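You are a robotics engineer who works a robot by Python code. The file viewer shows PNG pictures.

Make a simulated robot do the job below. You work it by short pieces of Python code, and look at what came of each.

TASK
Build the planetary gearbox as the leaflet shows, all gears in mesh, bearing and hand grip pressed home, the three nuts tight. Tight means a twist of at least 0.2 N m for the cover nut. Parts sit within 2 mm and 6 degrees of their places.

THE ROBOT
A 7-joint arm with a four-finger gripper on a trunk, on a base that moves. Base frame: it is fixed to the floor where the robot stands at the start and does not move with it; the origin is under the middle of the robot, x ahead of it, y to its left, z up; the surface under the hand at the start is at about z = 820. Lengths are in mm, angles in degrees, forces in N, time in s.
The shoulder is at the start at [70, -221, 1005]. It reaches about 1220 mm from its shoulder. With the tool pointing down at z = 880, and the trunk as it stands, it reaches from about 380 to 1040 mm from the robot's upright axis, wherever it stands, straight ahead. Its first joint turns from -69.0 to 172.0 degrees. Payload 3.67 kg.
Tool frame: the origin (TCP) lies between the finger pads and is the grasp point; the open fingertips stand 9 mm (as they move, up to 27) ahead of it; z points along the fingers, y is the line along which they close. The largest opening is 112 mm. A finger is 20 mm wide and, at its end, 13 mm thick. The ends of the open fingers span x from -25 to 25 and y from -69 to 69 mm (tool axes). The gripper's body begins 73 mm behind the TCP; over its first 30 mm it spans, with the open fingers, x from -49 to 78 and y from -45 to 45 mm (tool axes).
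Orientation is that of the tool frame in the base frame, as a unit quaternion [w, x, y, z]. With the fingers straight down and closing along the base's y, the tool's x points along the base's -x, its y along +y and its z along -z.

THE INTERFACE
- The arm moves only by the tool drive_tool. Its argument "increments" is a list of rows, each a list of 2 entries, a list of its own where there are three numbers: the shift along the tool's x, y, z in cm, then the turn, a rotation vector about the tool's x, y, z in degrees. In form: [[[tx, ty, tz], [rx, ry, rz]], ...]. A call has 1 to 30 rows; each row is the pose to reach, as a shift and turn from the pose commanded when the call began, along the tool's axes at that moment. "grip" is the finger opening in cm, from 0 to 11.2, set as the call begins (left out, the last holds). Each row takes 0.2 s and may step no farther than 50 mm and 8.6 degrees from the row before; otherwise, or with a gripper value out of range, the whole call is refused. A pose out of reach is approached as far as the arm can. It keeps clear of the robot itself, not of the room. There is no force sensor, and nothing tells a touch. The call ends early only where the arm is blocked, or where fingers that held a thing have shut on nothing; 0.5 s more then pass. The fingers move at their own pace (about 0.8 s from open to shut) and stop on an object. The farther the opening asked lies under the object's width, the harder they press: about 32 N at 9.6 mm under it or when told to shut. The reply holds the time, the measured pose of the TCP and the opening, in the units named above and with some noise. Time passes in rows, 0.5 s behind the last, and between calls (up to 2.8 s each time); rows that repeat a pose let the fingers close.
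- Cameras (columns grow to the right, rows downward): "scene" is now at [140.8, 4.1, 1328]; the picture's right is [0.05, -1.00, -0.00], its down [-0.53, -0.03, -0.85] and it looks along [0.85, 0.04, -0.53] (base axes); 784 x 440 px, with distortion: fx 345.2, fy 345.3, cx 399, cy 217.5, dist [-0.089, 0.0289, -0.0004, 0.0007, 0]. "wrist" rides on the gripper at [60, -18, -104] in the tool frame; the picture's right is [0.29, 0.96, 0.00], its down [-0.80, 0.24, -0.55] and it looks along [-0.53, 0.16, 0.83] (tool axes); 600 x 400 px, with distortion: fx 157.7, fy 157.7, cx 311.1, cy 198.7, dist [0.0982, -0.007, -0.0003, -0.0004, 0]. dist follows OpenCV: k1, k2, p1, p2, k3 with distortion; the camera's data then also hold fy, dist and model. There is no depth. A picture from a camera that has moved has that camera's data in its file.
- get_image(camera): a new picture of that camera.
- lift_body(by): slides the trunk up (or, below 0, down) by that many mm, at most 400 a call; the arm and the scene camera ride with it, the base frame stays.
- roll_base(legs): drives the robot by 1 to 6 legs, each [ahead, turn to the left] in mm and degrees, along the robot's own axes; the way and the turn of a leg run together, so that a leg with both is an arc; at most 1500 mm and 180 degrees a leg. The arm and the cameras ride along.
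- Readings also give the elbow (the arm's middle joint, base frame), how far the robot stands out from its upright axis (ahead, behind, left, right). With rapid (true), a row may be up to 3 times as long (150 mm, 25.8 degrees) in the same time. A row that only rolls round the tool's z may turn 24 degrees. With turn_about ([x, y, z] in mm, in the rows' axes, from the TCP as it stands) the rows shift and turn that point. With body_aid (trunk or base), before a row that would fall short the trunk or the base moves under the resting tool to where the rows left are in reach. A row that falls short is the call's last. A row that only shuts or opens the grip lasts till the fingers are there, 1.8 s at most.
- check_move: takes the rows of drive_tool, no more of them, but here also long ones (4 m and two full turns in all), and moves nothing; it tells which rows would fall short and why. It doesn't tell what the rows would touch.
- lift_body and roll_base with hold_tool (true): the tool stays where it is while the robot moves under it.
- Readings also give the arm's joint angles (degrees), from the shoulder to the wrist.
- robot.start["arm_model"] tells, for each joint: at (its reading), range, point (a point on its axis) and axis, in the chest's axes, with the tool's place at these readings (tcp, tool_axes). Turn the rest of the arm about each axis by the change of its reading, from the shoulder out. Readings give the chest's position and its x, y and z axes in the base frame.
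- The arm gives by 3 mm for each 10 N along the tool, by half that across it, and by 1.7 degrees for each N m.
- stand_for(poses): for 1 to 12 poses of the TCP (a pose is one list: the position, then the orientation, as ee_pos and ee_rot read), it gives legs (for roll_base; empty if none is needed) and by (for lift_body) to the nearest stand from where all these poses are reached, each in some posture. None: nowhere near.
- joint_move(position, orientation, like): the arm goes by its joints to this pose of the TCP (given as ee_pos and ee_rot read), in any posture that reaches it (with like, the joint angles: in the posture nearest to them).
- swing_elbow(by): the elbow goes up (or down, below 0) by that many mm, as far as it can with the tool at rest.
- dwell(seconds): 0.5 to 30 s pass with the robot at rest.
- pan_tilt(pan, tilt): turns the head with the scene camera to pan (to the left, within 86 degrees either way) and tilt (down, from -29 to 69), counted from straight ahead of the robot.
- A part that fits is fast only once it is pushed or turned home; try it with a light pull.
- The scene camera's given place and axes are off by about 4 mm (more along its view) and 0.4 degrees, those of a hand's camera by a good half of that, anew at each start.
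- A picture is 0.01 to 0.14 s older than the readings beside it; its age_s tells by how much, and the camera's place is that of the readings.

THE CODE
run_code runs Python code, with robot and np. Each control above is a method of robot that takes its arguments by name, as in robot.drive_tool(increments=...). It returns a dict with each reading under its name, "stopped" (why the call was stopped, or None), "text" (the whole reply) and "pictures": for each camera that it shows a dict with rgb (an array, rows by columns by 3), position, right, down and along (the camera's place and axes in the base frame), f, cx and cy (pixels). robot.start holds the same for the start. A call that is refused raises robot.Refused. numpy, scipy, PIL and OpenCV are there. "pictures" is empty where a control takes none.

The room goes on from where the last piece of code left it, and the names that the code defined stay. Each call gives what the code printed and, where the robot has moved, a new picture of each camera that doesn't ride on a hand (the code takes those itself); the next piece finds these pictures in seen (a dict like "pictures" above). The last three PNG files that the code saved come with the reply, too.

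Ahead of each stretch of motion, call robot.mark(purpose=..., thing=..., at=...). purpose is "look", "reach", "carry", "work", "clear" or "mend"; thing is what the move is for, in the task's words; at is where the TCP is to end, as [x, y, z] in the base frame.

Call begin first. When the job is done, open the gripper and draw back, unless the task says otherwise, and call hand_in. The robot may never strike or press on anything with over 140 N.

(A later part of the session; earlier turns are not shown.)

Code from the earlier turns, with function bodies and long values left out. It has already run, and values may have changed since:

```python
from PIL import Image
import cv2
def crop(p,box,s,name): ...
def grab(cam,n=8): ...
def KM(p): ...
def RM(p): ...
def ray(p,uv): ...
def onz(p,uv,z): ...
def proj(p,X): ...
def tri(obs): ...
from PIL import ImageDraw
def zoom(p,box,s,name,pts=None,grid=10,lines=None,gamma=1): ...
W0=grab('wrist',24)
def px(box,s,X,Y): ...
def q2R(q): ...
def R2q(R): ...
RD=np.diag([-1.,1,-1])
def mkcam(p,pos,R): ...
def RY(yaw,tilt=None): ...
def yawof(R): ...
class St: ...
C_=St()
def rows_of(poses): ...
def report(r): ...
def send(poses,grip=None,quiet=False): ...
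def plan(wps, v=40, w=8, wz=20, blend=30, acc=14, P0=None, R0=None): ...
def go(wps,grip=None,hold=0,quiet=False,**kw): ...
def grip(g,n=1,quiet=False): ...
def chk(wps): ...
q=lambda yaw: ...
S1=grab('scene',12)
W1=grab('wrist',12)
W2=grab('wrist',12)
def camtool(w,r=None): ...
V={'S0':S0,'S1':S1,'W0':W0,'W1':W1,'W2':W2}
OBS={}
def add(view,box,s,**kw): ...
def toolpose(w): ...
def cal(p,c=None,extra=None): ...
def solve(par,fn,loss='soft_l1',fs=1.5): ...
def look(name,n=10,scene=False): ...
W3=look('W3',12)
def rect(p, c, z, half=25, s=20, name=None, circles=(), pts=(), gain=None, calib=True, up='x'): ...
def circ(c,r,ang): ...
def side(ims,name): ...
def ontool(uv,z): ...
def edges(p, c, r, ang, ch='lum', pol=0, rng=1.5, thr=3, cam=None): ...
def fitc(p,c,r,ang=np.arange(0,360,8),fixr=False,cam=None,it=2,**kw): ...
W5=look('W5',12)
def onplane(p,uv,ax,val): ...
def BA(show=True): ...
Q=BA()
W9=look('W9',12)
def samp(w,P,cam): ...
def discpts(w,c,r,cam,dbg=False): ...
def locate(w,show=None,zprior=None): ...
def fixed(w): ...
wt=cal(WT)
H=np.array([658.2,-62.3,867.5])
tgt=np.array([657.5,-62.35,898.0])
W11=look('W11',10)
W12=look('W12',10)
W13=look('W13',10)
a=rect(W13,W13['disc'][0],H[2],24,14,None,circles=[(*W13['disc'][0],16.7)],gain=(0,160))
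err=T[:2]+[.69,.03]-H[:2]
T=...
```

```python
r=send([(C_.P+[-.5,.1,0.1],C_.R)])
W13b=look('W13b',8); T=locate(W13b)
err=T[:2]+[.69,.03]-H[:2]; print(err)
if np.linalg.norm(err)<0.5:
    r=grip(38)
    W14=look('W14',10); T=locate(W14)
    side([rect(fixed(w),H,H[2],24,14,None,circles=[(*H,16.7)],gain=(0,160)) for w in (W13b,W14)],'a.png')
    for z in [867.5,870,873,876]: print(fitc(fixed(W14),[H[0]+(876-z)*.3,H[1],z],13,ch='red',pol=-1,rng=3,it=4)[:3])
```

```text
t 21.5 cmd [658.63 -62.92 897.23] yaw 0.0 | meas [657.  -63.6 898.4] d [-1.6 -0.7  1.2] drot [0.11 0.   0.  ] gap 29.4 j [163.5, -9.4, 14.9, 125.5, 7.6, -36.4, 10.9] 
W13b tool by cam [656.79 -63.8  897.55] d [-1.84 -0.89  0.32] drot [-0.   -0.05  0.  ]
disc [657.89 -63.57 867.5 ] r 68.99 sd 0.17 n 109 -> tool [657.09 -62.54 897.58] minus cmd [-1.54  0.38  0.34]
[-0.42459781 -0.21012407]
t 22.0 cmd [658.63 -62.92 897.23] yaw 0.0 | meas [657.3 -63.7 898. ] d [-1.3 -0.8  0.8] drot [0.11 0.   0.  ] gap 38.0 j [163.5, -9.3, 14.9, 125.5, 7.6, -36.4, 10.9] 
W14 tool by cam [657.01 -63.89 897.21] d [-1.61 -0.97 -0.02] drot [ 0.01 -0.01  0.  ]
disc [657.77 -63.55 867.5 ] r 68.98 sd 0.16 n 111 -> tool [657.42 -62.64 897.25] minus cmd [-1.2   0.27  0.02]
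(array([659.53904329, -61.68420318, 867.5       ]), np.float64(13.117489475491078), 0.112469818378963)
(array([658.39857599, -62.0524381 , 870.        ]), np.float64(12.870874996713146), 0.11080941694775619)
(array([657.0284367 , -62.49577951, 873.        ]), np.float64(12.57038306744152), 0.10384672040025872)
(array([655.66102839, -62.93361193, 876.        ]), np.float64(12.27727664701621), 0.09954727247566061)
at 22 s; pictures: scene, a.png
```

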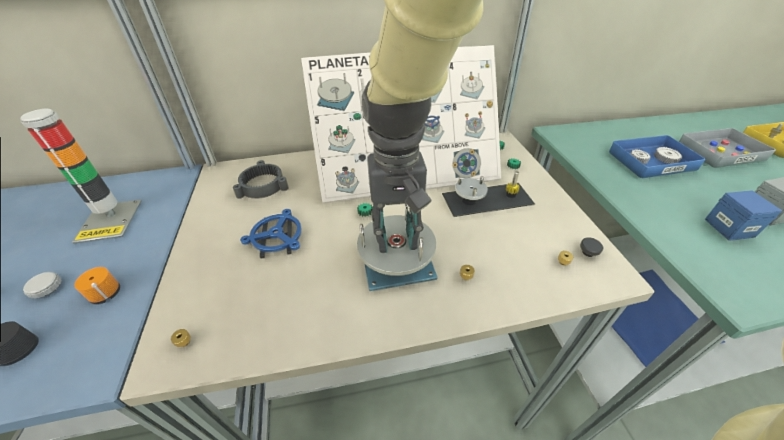

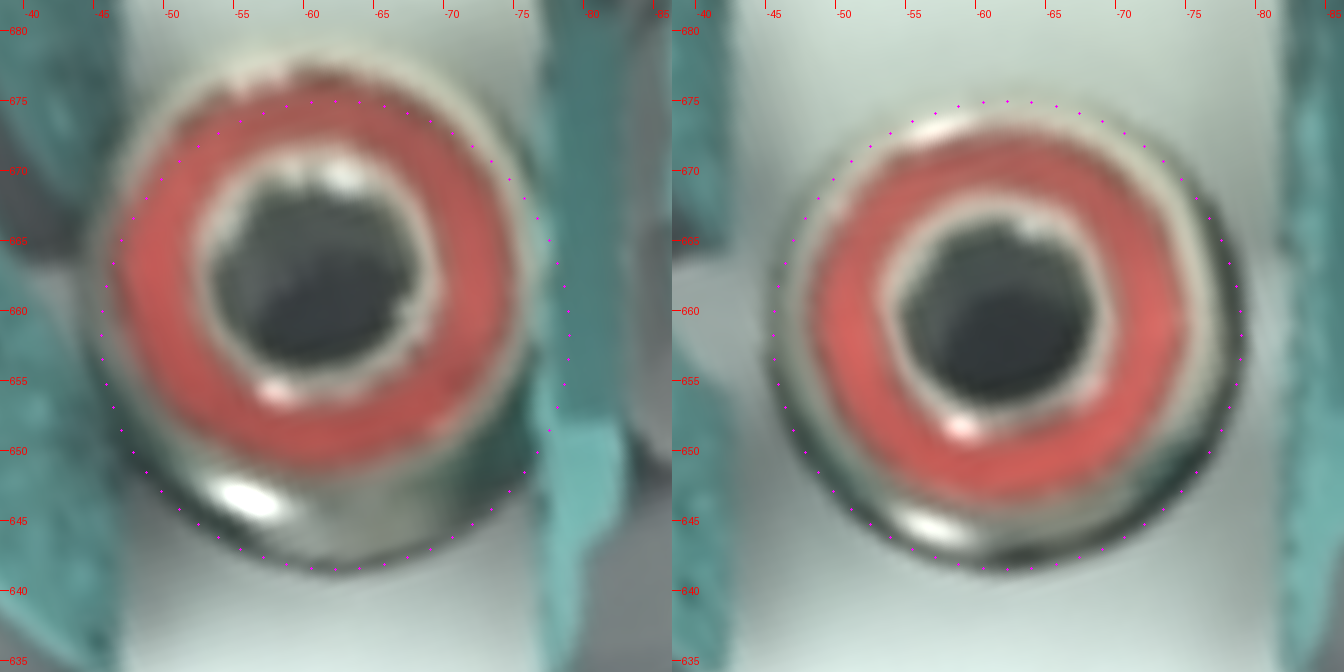

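```python
TIP=29.2
robot.mark(purpose='work',thing='bearing',at=[658,-62,897])
r=send([(np.array([659.5,-62.7,906]),RD)])
xy=[659.5,-62.7]
r=send([(np.array([*xy,z]),RD) for z in (905,902,898,894,890,887,885,885)],grip=0)
W15=look('W15',10); T=locate(W15,'a.png')
```

```text
t 22.7 cmd [659.5 -62.7 906. ] yaw 0.0 | meas [658.9 -61.8 906.3] d [-0.6  0.9  0.3] drot [0.11 0.   0.  ] gap 38.0 j [164.2, -9.2, 14.9, 125.0, 7.6, -37.5, 10.9] 
t 24.3 cmd [659.5 -62.7 885. ] yaw 0.0 | meas [657.6 -62.7 897.1] d [-1.9  0.  12.1] drot [ 0.11 -0.11 -0.11] gap 0.0 j [163.2, -9.5, 14.9, 125.3, 7.6, -36.2, 11.0] 
W15 tool by cam [657.24 -62.96 895.59] d [-2.26 -0.26 10.59] drot [ 0.02 -0.08  0.  ]
disc [657.49 -63.95 867.5 ] r 68.51 sd 0.16 n 105 -> tool [657.54 -61.44 896.51] minus cmd [-1.96  1.26 11.51]
at 24 s; pictures: scene, a.png
```

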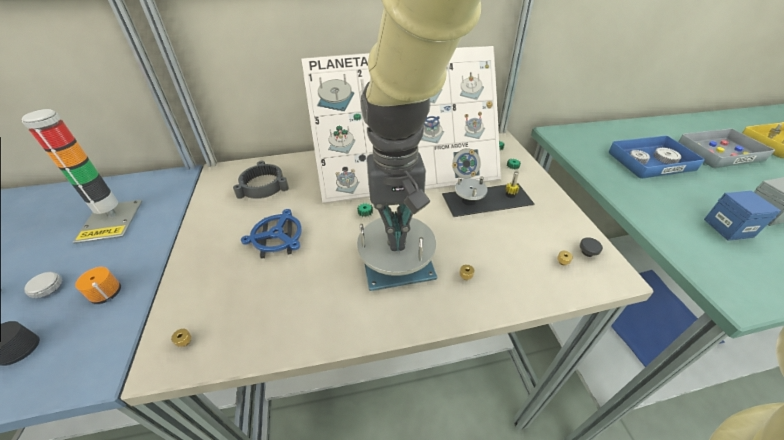

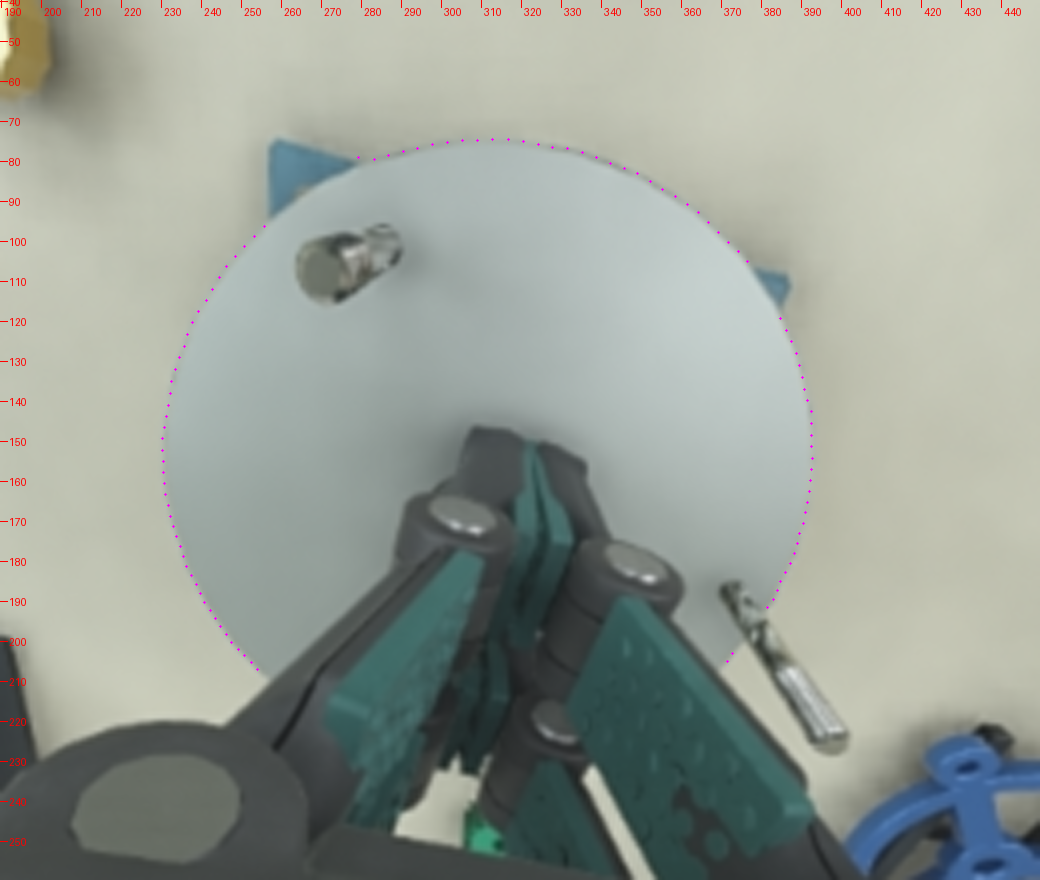

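```python
def sideview(w,x,yr,zr,s):
    ys=np.arange(yr[0],yr[1],1/s); zs=np.arange(zr[0],zr[1],1/s); Y,Z=np.meshgrid(ys,zs)
    uv=proj(wt,np.c_[np.full(Y.size,x),Y.ravel(),Z.ravel()]).reshape(*Y.shape,2).astype(np.float32)
    a=cv2.remap(w['rgbf'].astype(np.float32),uv[...,0],uv[...,1],cv2.INTER_CUBIC)
    im=Image.fromarray(np.clip(a*1.3,0,255).astype(np.uint8)); d=ImageDraw.Draw(im)
    for z in range(zr[0],zr[1],5): d.line([0,(z-zr[0])*s,im.width,(z-zr[0])*s],fill=(255,0,0) if z%10==0 else (255,160,160)); d.text((2,(z-zr[0])*s),str(z),fill=(255,0,0))
    for y in range(yr[0],yr[1],10): d.line([(y-yr[0])*s,0,(y-yr[0])*s,8],fill=(255,0,0)); d.text(((y-yr[0])*s,8),str(y),fill=(255,0,0))
    return im
side([sideview(W15,25,(-30,30),(-30,40),9),sideview(W13,25,(-40,40),(-30,40),9)],'a.png')
side([sideview(W5,25,(0,40),(-50,40),9),sideview(W3,25,(10,50),(-50,40),9),sideview(W0,25,(40,90),(-50,40),9)],'b.png')
sideview(W0,25,(-90,90),(-90,20),7).save('c.png')
```

```text
at 24 s; pictures: a.png, b.png, c.png
```

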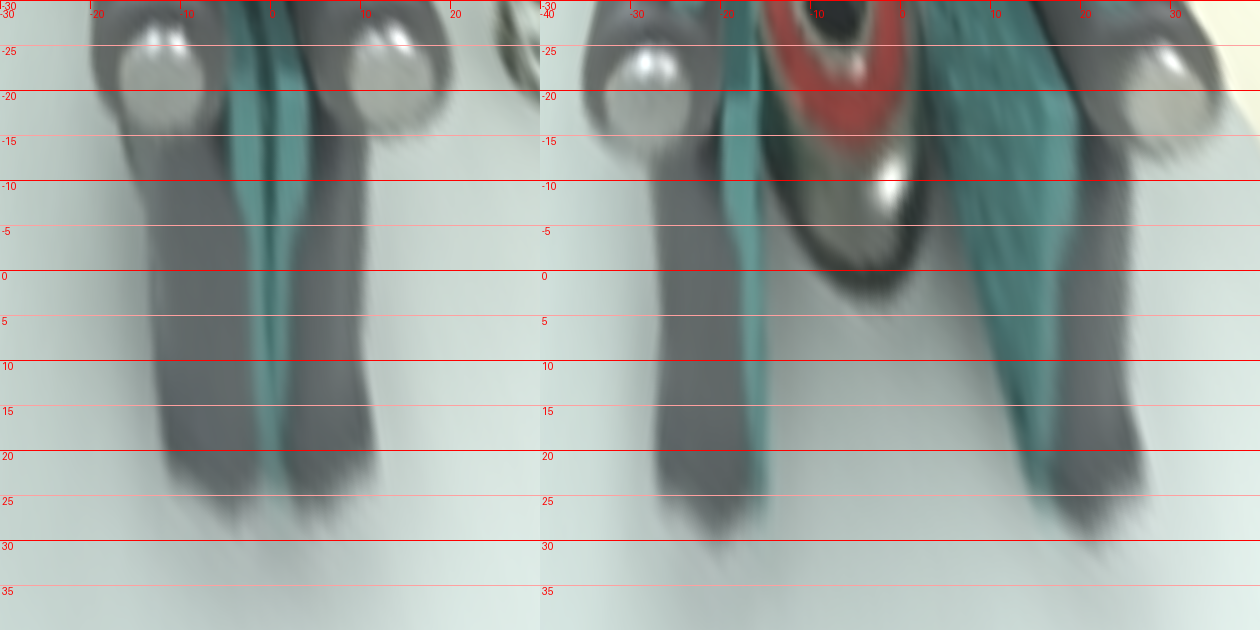

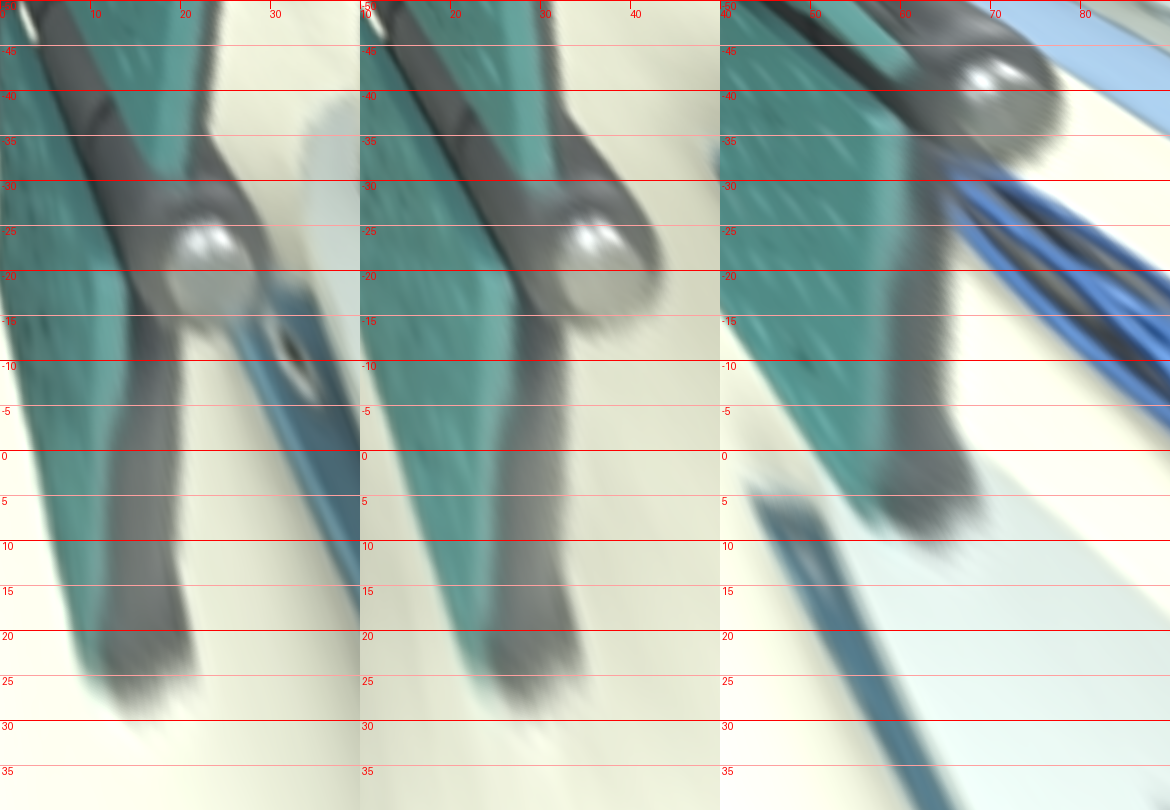

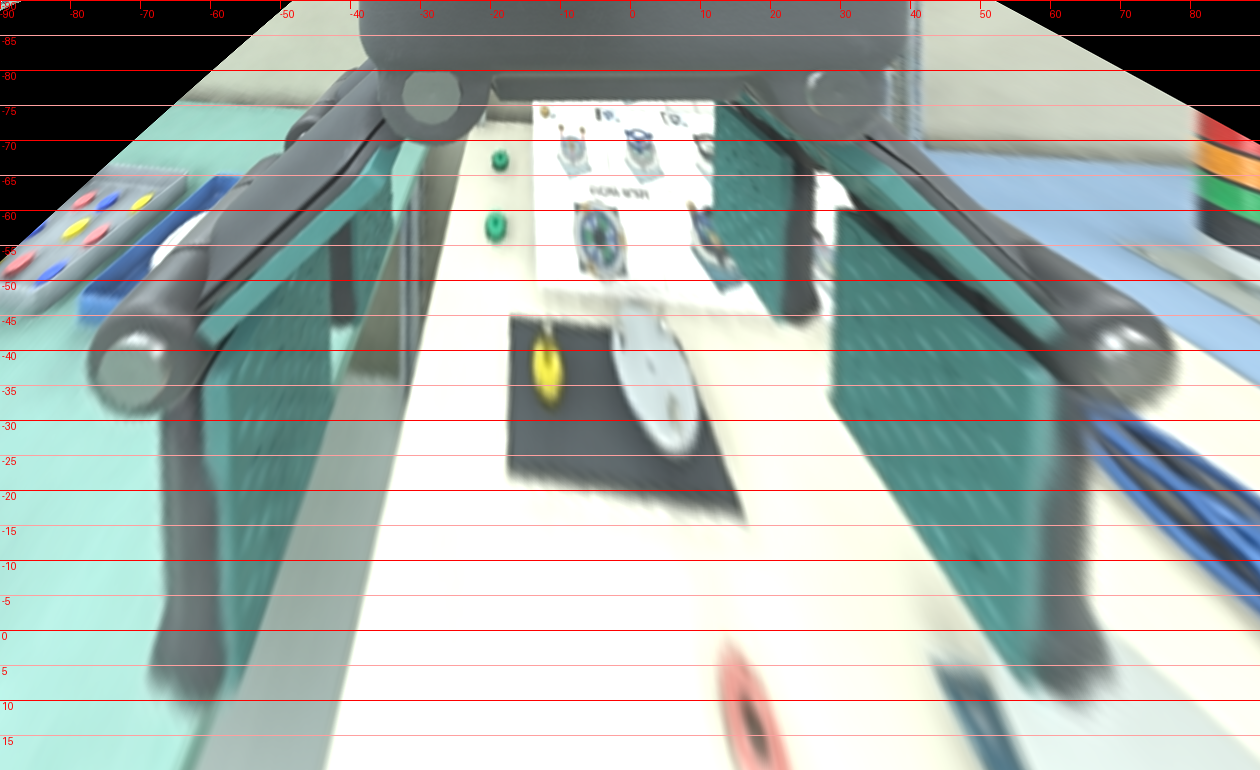

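```python
def tip(g): return 29.2-(55-np.sqrt(55**2-(g/2-15.2)**2))
r=send([(np.array([*xy,z]),RD) for z in (882,879,877,877)])
W16=look('W16',10); T=locate(W16)
side([sideview(W15,25,(-30,30),(-30,40),9),sideview(W16,25,(-30,30),(-30,40),9)],'a.png')
```

```text
t 25.2 cmd [659.5 -62.7 877. ] yaw 0.0 | meas [657.6 -62.7 897.1] d [-1.9  0.  20.1] drot [ 0.11 -0.23 -0.11] gap 0.0 j [163.1, -9.5, 14.9, 125.2, 7.6, -36.1, 11.0] 
W16 tool by cam [657.16 -62.94 895.56] d [-2.34 -0.24 18.56] drot [ 0.04 -0.14 -0.  ]
disc [657.43 -63.92 867.5 ] r 68.52 sd 0.16 n 105 -> tool [657.53 -61.44 896.47] minus cmd [-1.97  1.26 19.47]
at 25 s; pictures: scene, a.png
```

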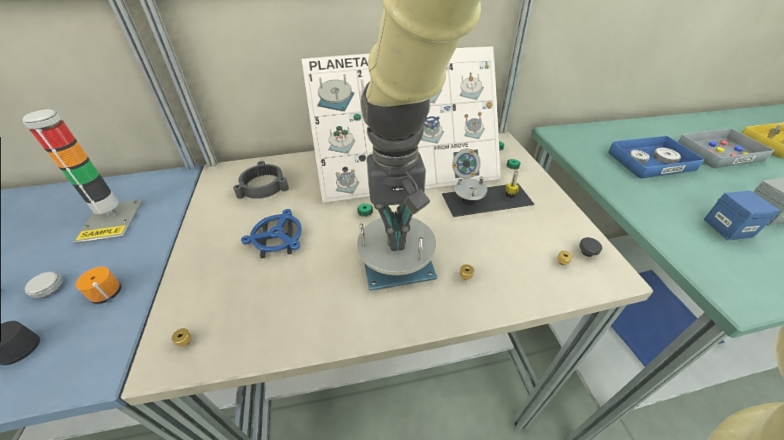

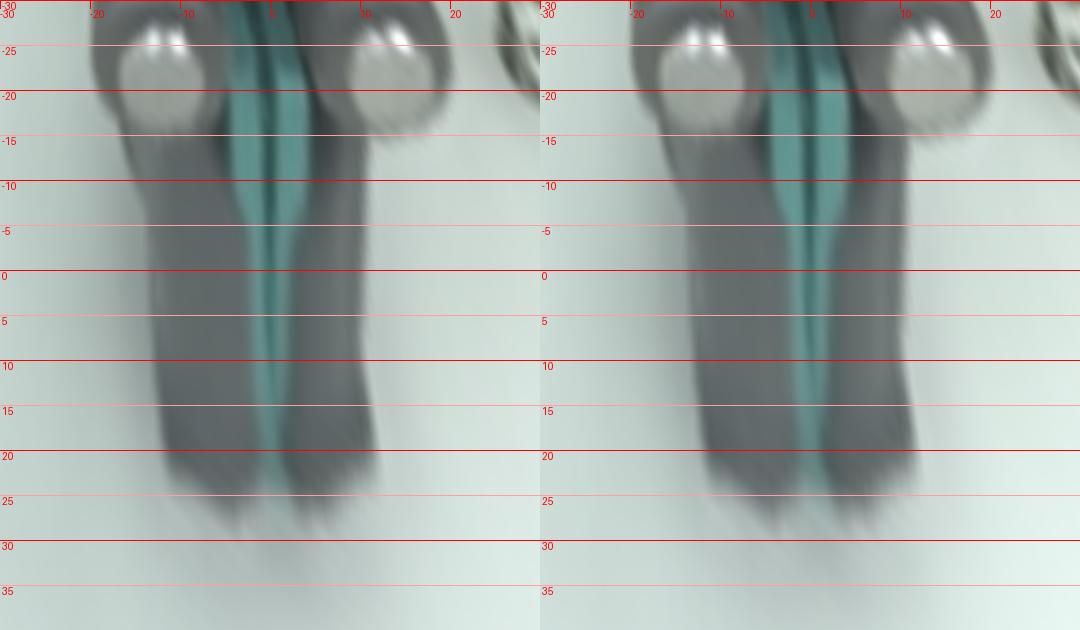

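```python
robot.mark(purpose='clear',thing='bearing',at=[659,-62,925])
r=send([(np.array([*xy,z]),RD) for z in (887,902)],quiet=True)
r=send([(np.array([*xy,z]),RD) for z in (912,920)],grip=44)
W17=look('W17',10); T=locate(W17)
side([rect(fixed(w),H,H[2],24,14,None,circles=[(*H,16.7)],gain=(0,190)) for w in (W14,W17)],'a.png')
for z in [866,867.5,869,870.5]: print(fitc(fixed(W17),[H[0],H[1],z],13,ch='red',pol=-1,rng=3,it=4)[:3])
S17=grab('scene',10); V['S17']=S17
for z in [866,867.5,869,870.5]: print(fitc(S17,[H[0],H[1],z],13,ch='red',pol=-1,rng=3,it=4)[:3])
side([zoom(S1,(380,225,412,257),18,None),zoom(S17,(380,225,412,257),18,None)],'b.png')
```

```text
t 27.0 cmd [659.5 -62.7 920. ] yaw 0.0 | meas [657.6 -63.3 920.2] d [-1.9 -0.6  0.2] drot [0.11 0.   0.  ] gap 44.0 j [165.4, -8.8, 15.0, 124.7, 7.3, -39.1, 11.1] 
W17 tool by cam [657.32 -63.08 919.95] d [-2.18 -0.38 -0.05] drot [ 0.09 -0.02  0.05]
disc [658.18 -63.06 867.5 ] r 69.36 sd 0.17 n 102 -> tool [657.65 -62.23 919.14] minus cmd [-1.85  0.47 -0.86]
(array([659.48131446, -61.93219906, 866.        ]), np.float64(13.111487837932748), 0.06700712855118297)
(array([658.90229433, -62.11446192, 867.5       ]), np.float64(12.985487938324455), 0.0674773230537279)
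(array([658.31966284, -62.29553189, 869.        ]), np.float64(12.859367221375065), 0.06700476841162305)
(array([657.7381862 , -62.48064122, 870.5       ]), np.float64(12.733441860813674), 0.06700476909538682)
(array([660.88189115, -62.09660148, 866.        ]), np.float64(13.794930563373955), 0.2798126660254544)
(array([659.44433921, -61.91248797, 867.5       ]), np.float64(13.749969324620183), 0.2824303782752068)
(array([657.99698482, -61.74080262, 869.        ]), np.float64(13.705942620061304), 0.2838464468525832)
(array([656.56387383, -61.55947303, 870.5       ]), np.float64(13.654121913728645), 0.2799156978336251)
at 27 s; pictures: scene, a.png, b.png
```

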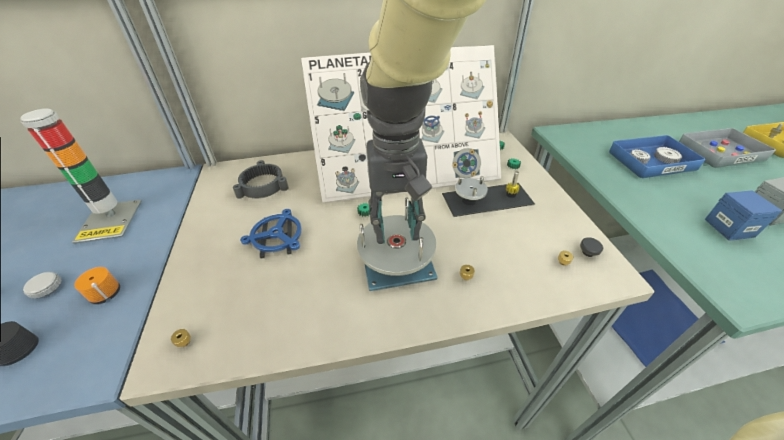

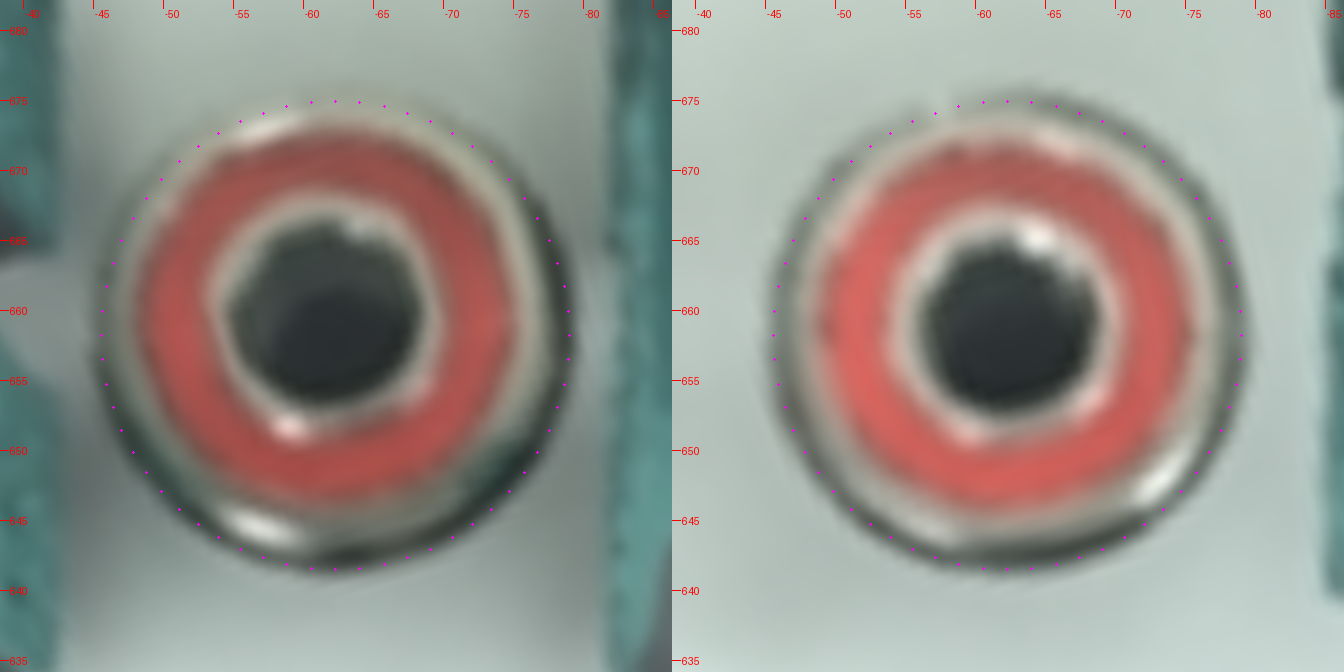

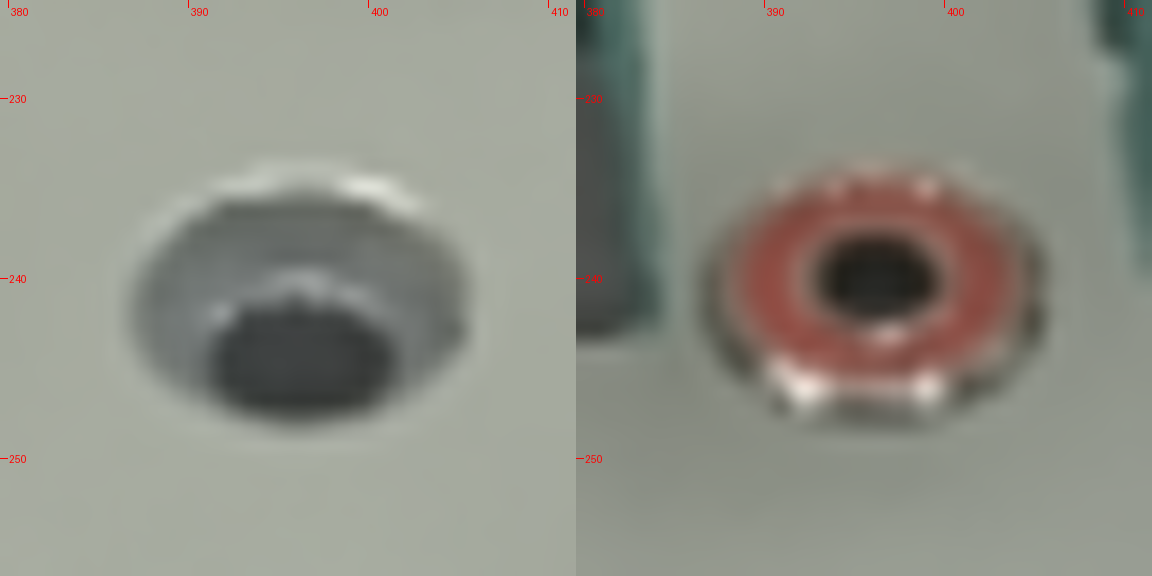

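```python
c=Q['carrier']
side([rect(W2,c,c[2],40,8,None,circles=[(*c,32)]),rect(S1,c,c[2],40,8,None,circles=[(*c,32)])],'a.png')
s=Q['suntop']; 
side([rect(W5,s,845,25,10,None,circles=[(s[0],s[1],845,13)],pts=[s]),rect(W1,s,845,25,10,None,circles=[(s[0],s[1],845,13)],pts=[s]),rect(S1,s,845,25,10,None,circles=[(s[0],s[1],845,13)],pts=[s])],'b.png')
p=Q['pl3']
side([rect(fixed(W9),p,p[2],25,12,None,circles=[(*p,15)]),rect(fixed(W17),p,p[2],25,12,None,circles=[(*p,15)])],'c.png')
```

```text
at 27 s; pictures: a.png, b.png, c.png
```

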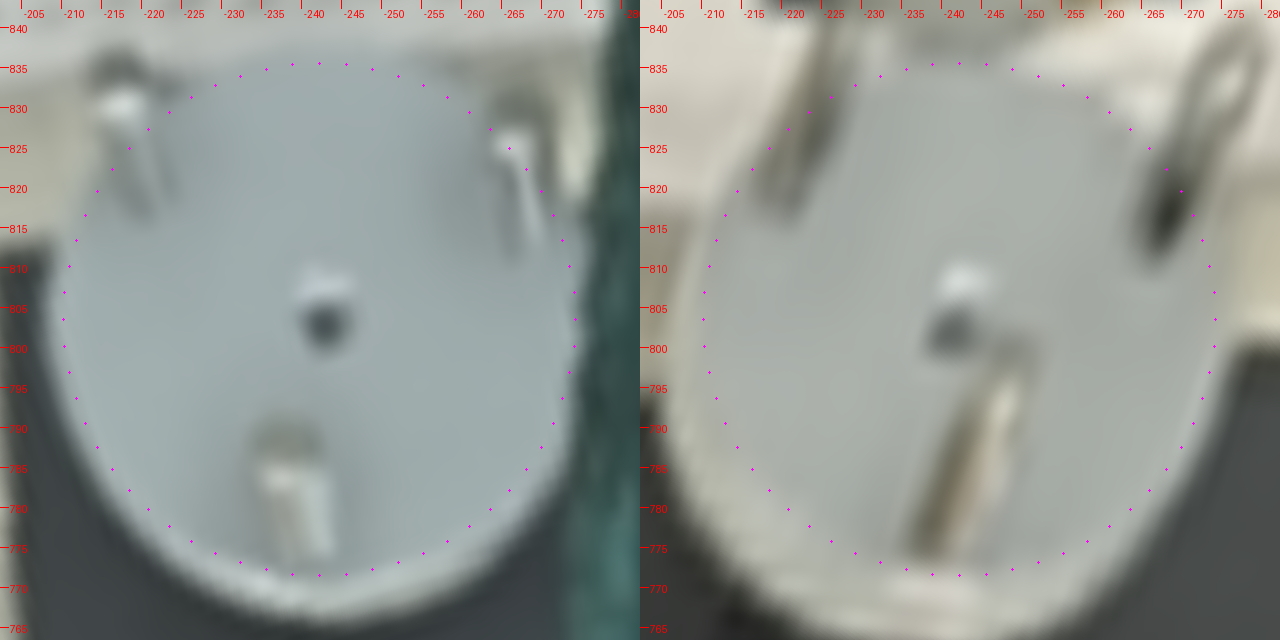

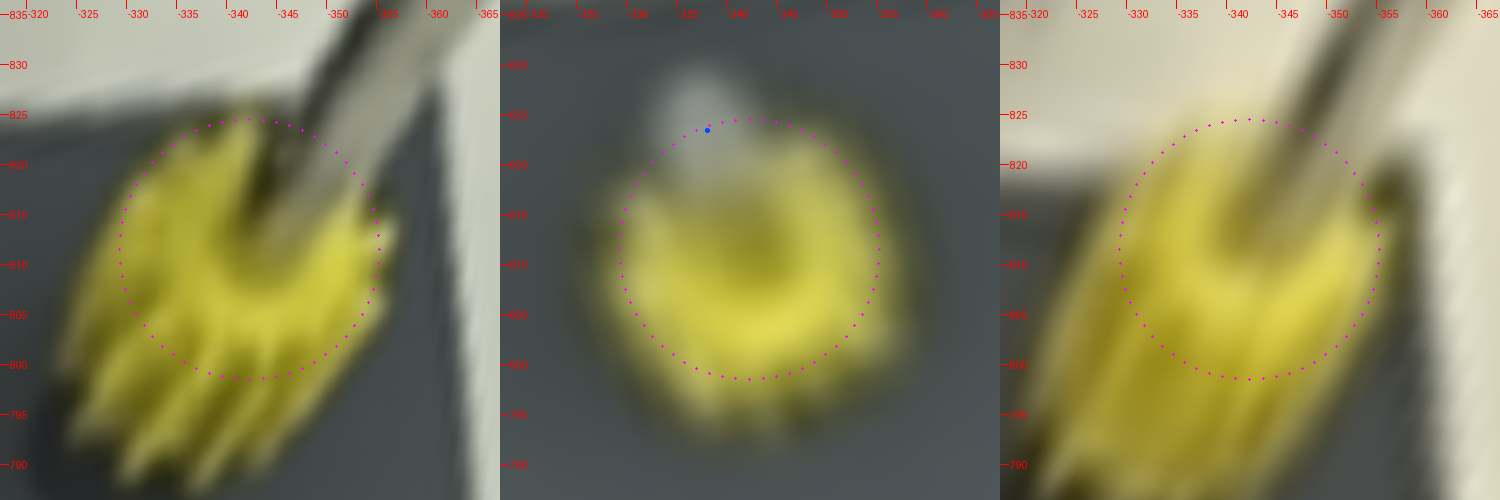

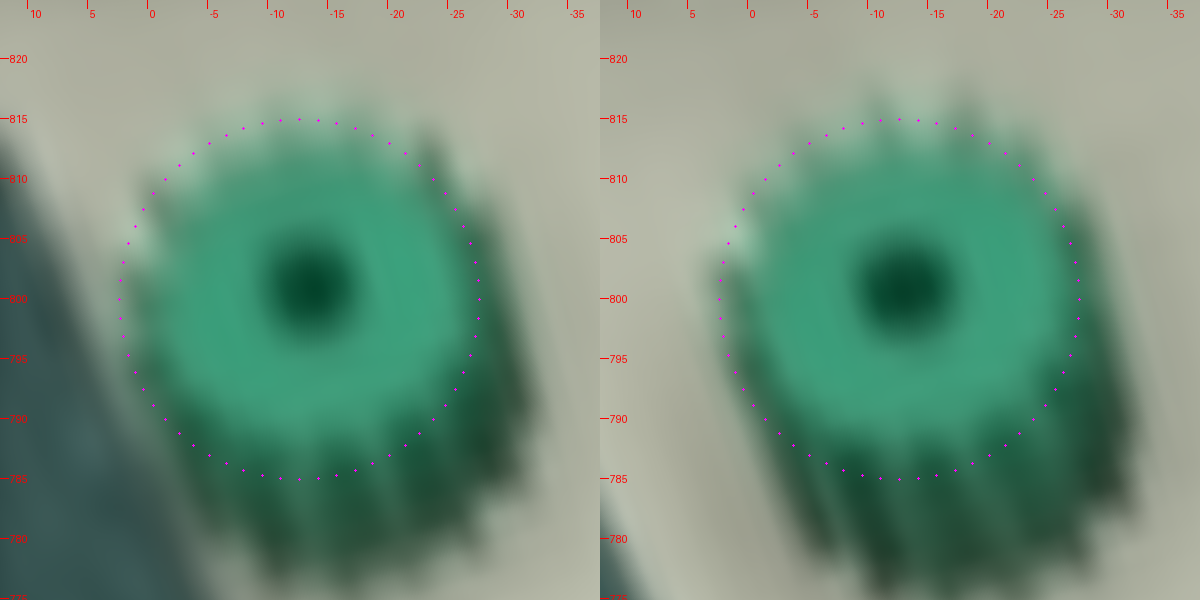

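```python
OFF=np.array([-1.6,0.3,-0.5])   # measured minus commanded
robot.mark(purpose='reach',thing='planet carrier',at=[804.5,-242.5,874])
r=go([((662,-66,968),3),((790,-225,968),22),(np.array([804.5,-242.5,912])-OFF,24)],grip=82,blend=35)
W18=look('W18',12)
c=np.array([804.5,-242.5,857.1])
zoom(W18,(0,0,600,400),2,'a.png',grid=50)
rect(W18,c,c[2],45,12,'b.png',circles=[(*c,34.5)],pts=circ(c,27,[54,174,294]))
```

```text
t 29.6 cmd [ 806.1 -242.8  912.5] yaw 24.0 | meas [ 805.1 -243.4  912.4] d [-1.  -0.6 -0.1] drot [0.   0.   0.01] gap 82.0 j [152.5, 7.7, 3.8, 107.9, -12.1, -45.6, -15.7] 
W18 tool by cam [ 805.22 -243.31  911.63] d [-0.88 -0.51 -0.87] drot [0.03 0.11 0.11]
at 30 s; pictures: scene, a.png, b.png
```

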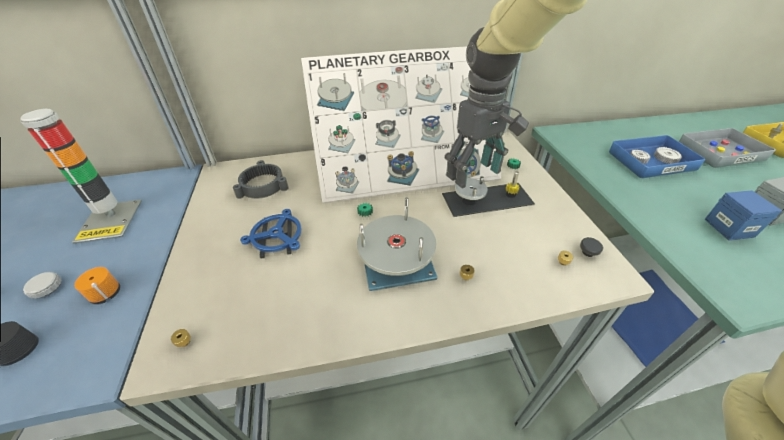

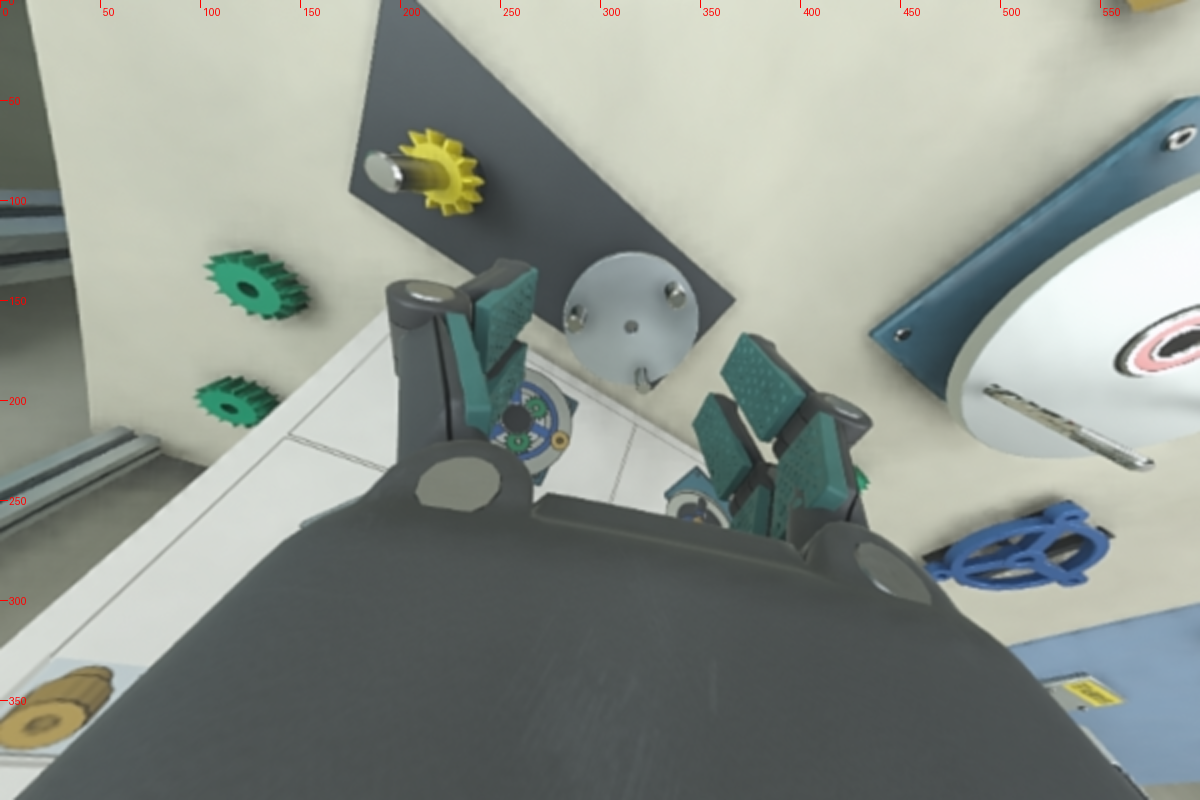

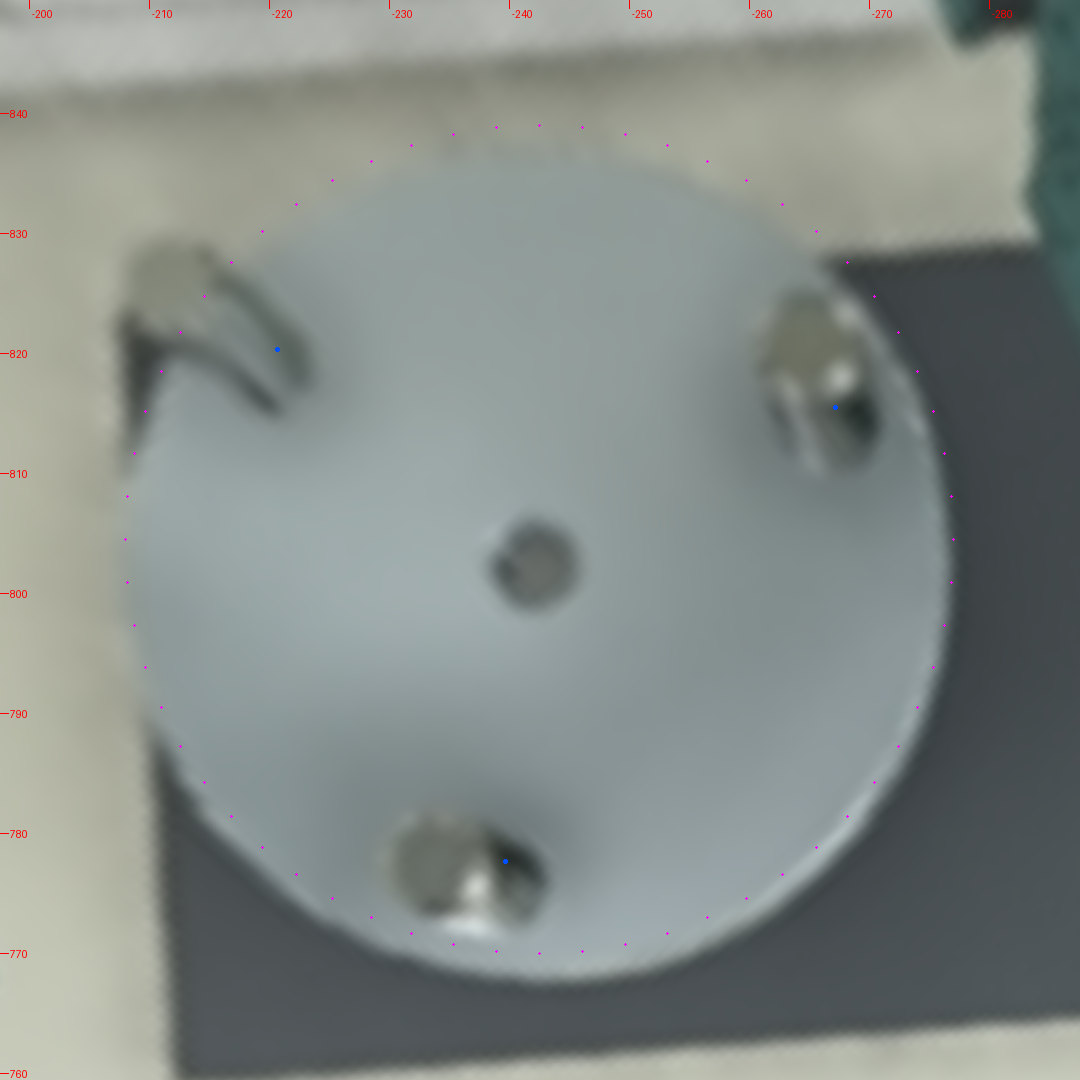

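```python
for k in ('scr_nr','scr_fr'):
    c,r,sd,e=fitc(W18,Q[k],1.8,ang=np.arange(0,360,15),pol=1,rng=1.6,it=5); print(k,c,r); OBS[(k,'W18')]=proj(cal(W18),c)
zoom(W18,(85,50,265,220),7,'a.png')
zoom(W18,(275,110,395,210),9,'b.png')
side([zoom(W5,(160,155,230,255),8,None),zoom(W18,(455,240,565,305),7,None)],'c.png')
```

```text
scr_nr [ 610.15833062 -114.26370872  827.68275356] 1.5338059943025877
scr_fr [ 710.97483197 -106.37970789  827.71354535] 2.852217130261467
at 30 s; pictures: a.png, b.png, c.png
```

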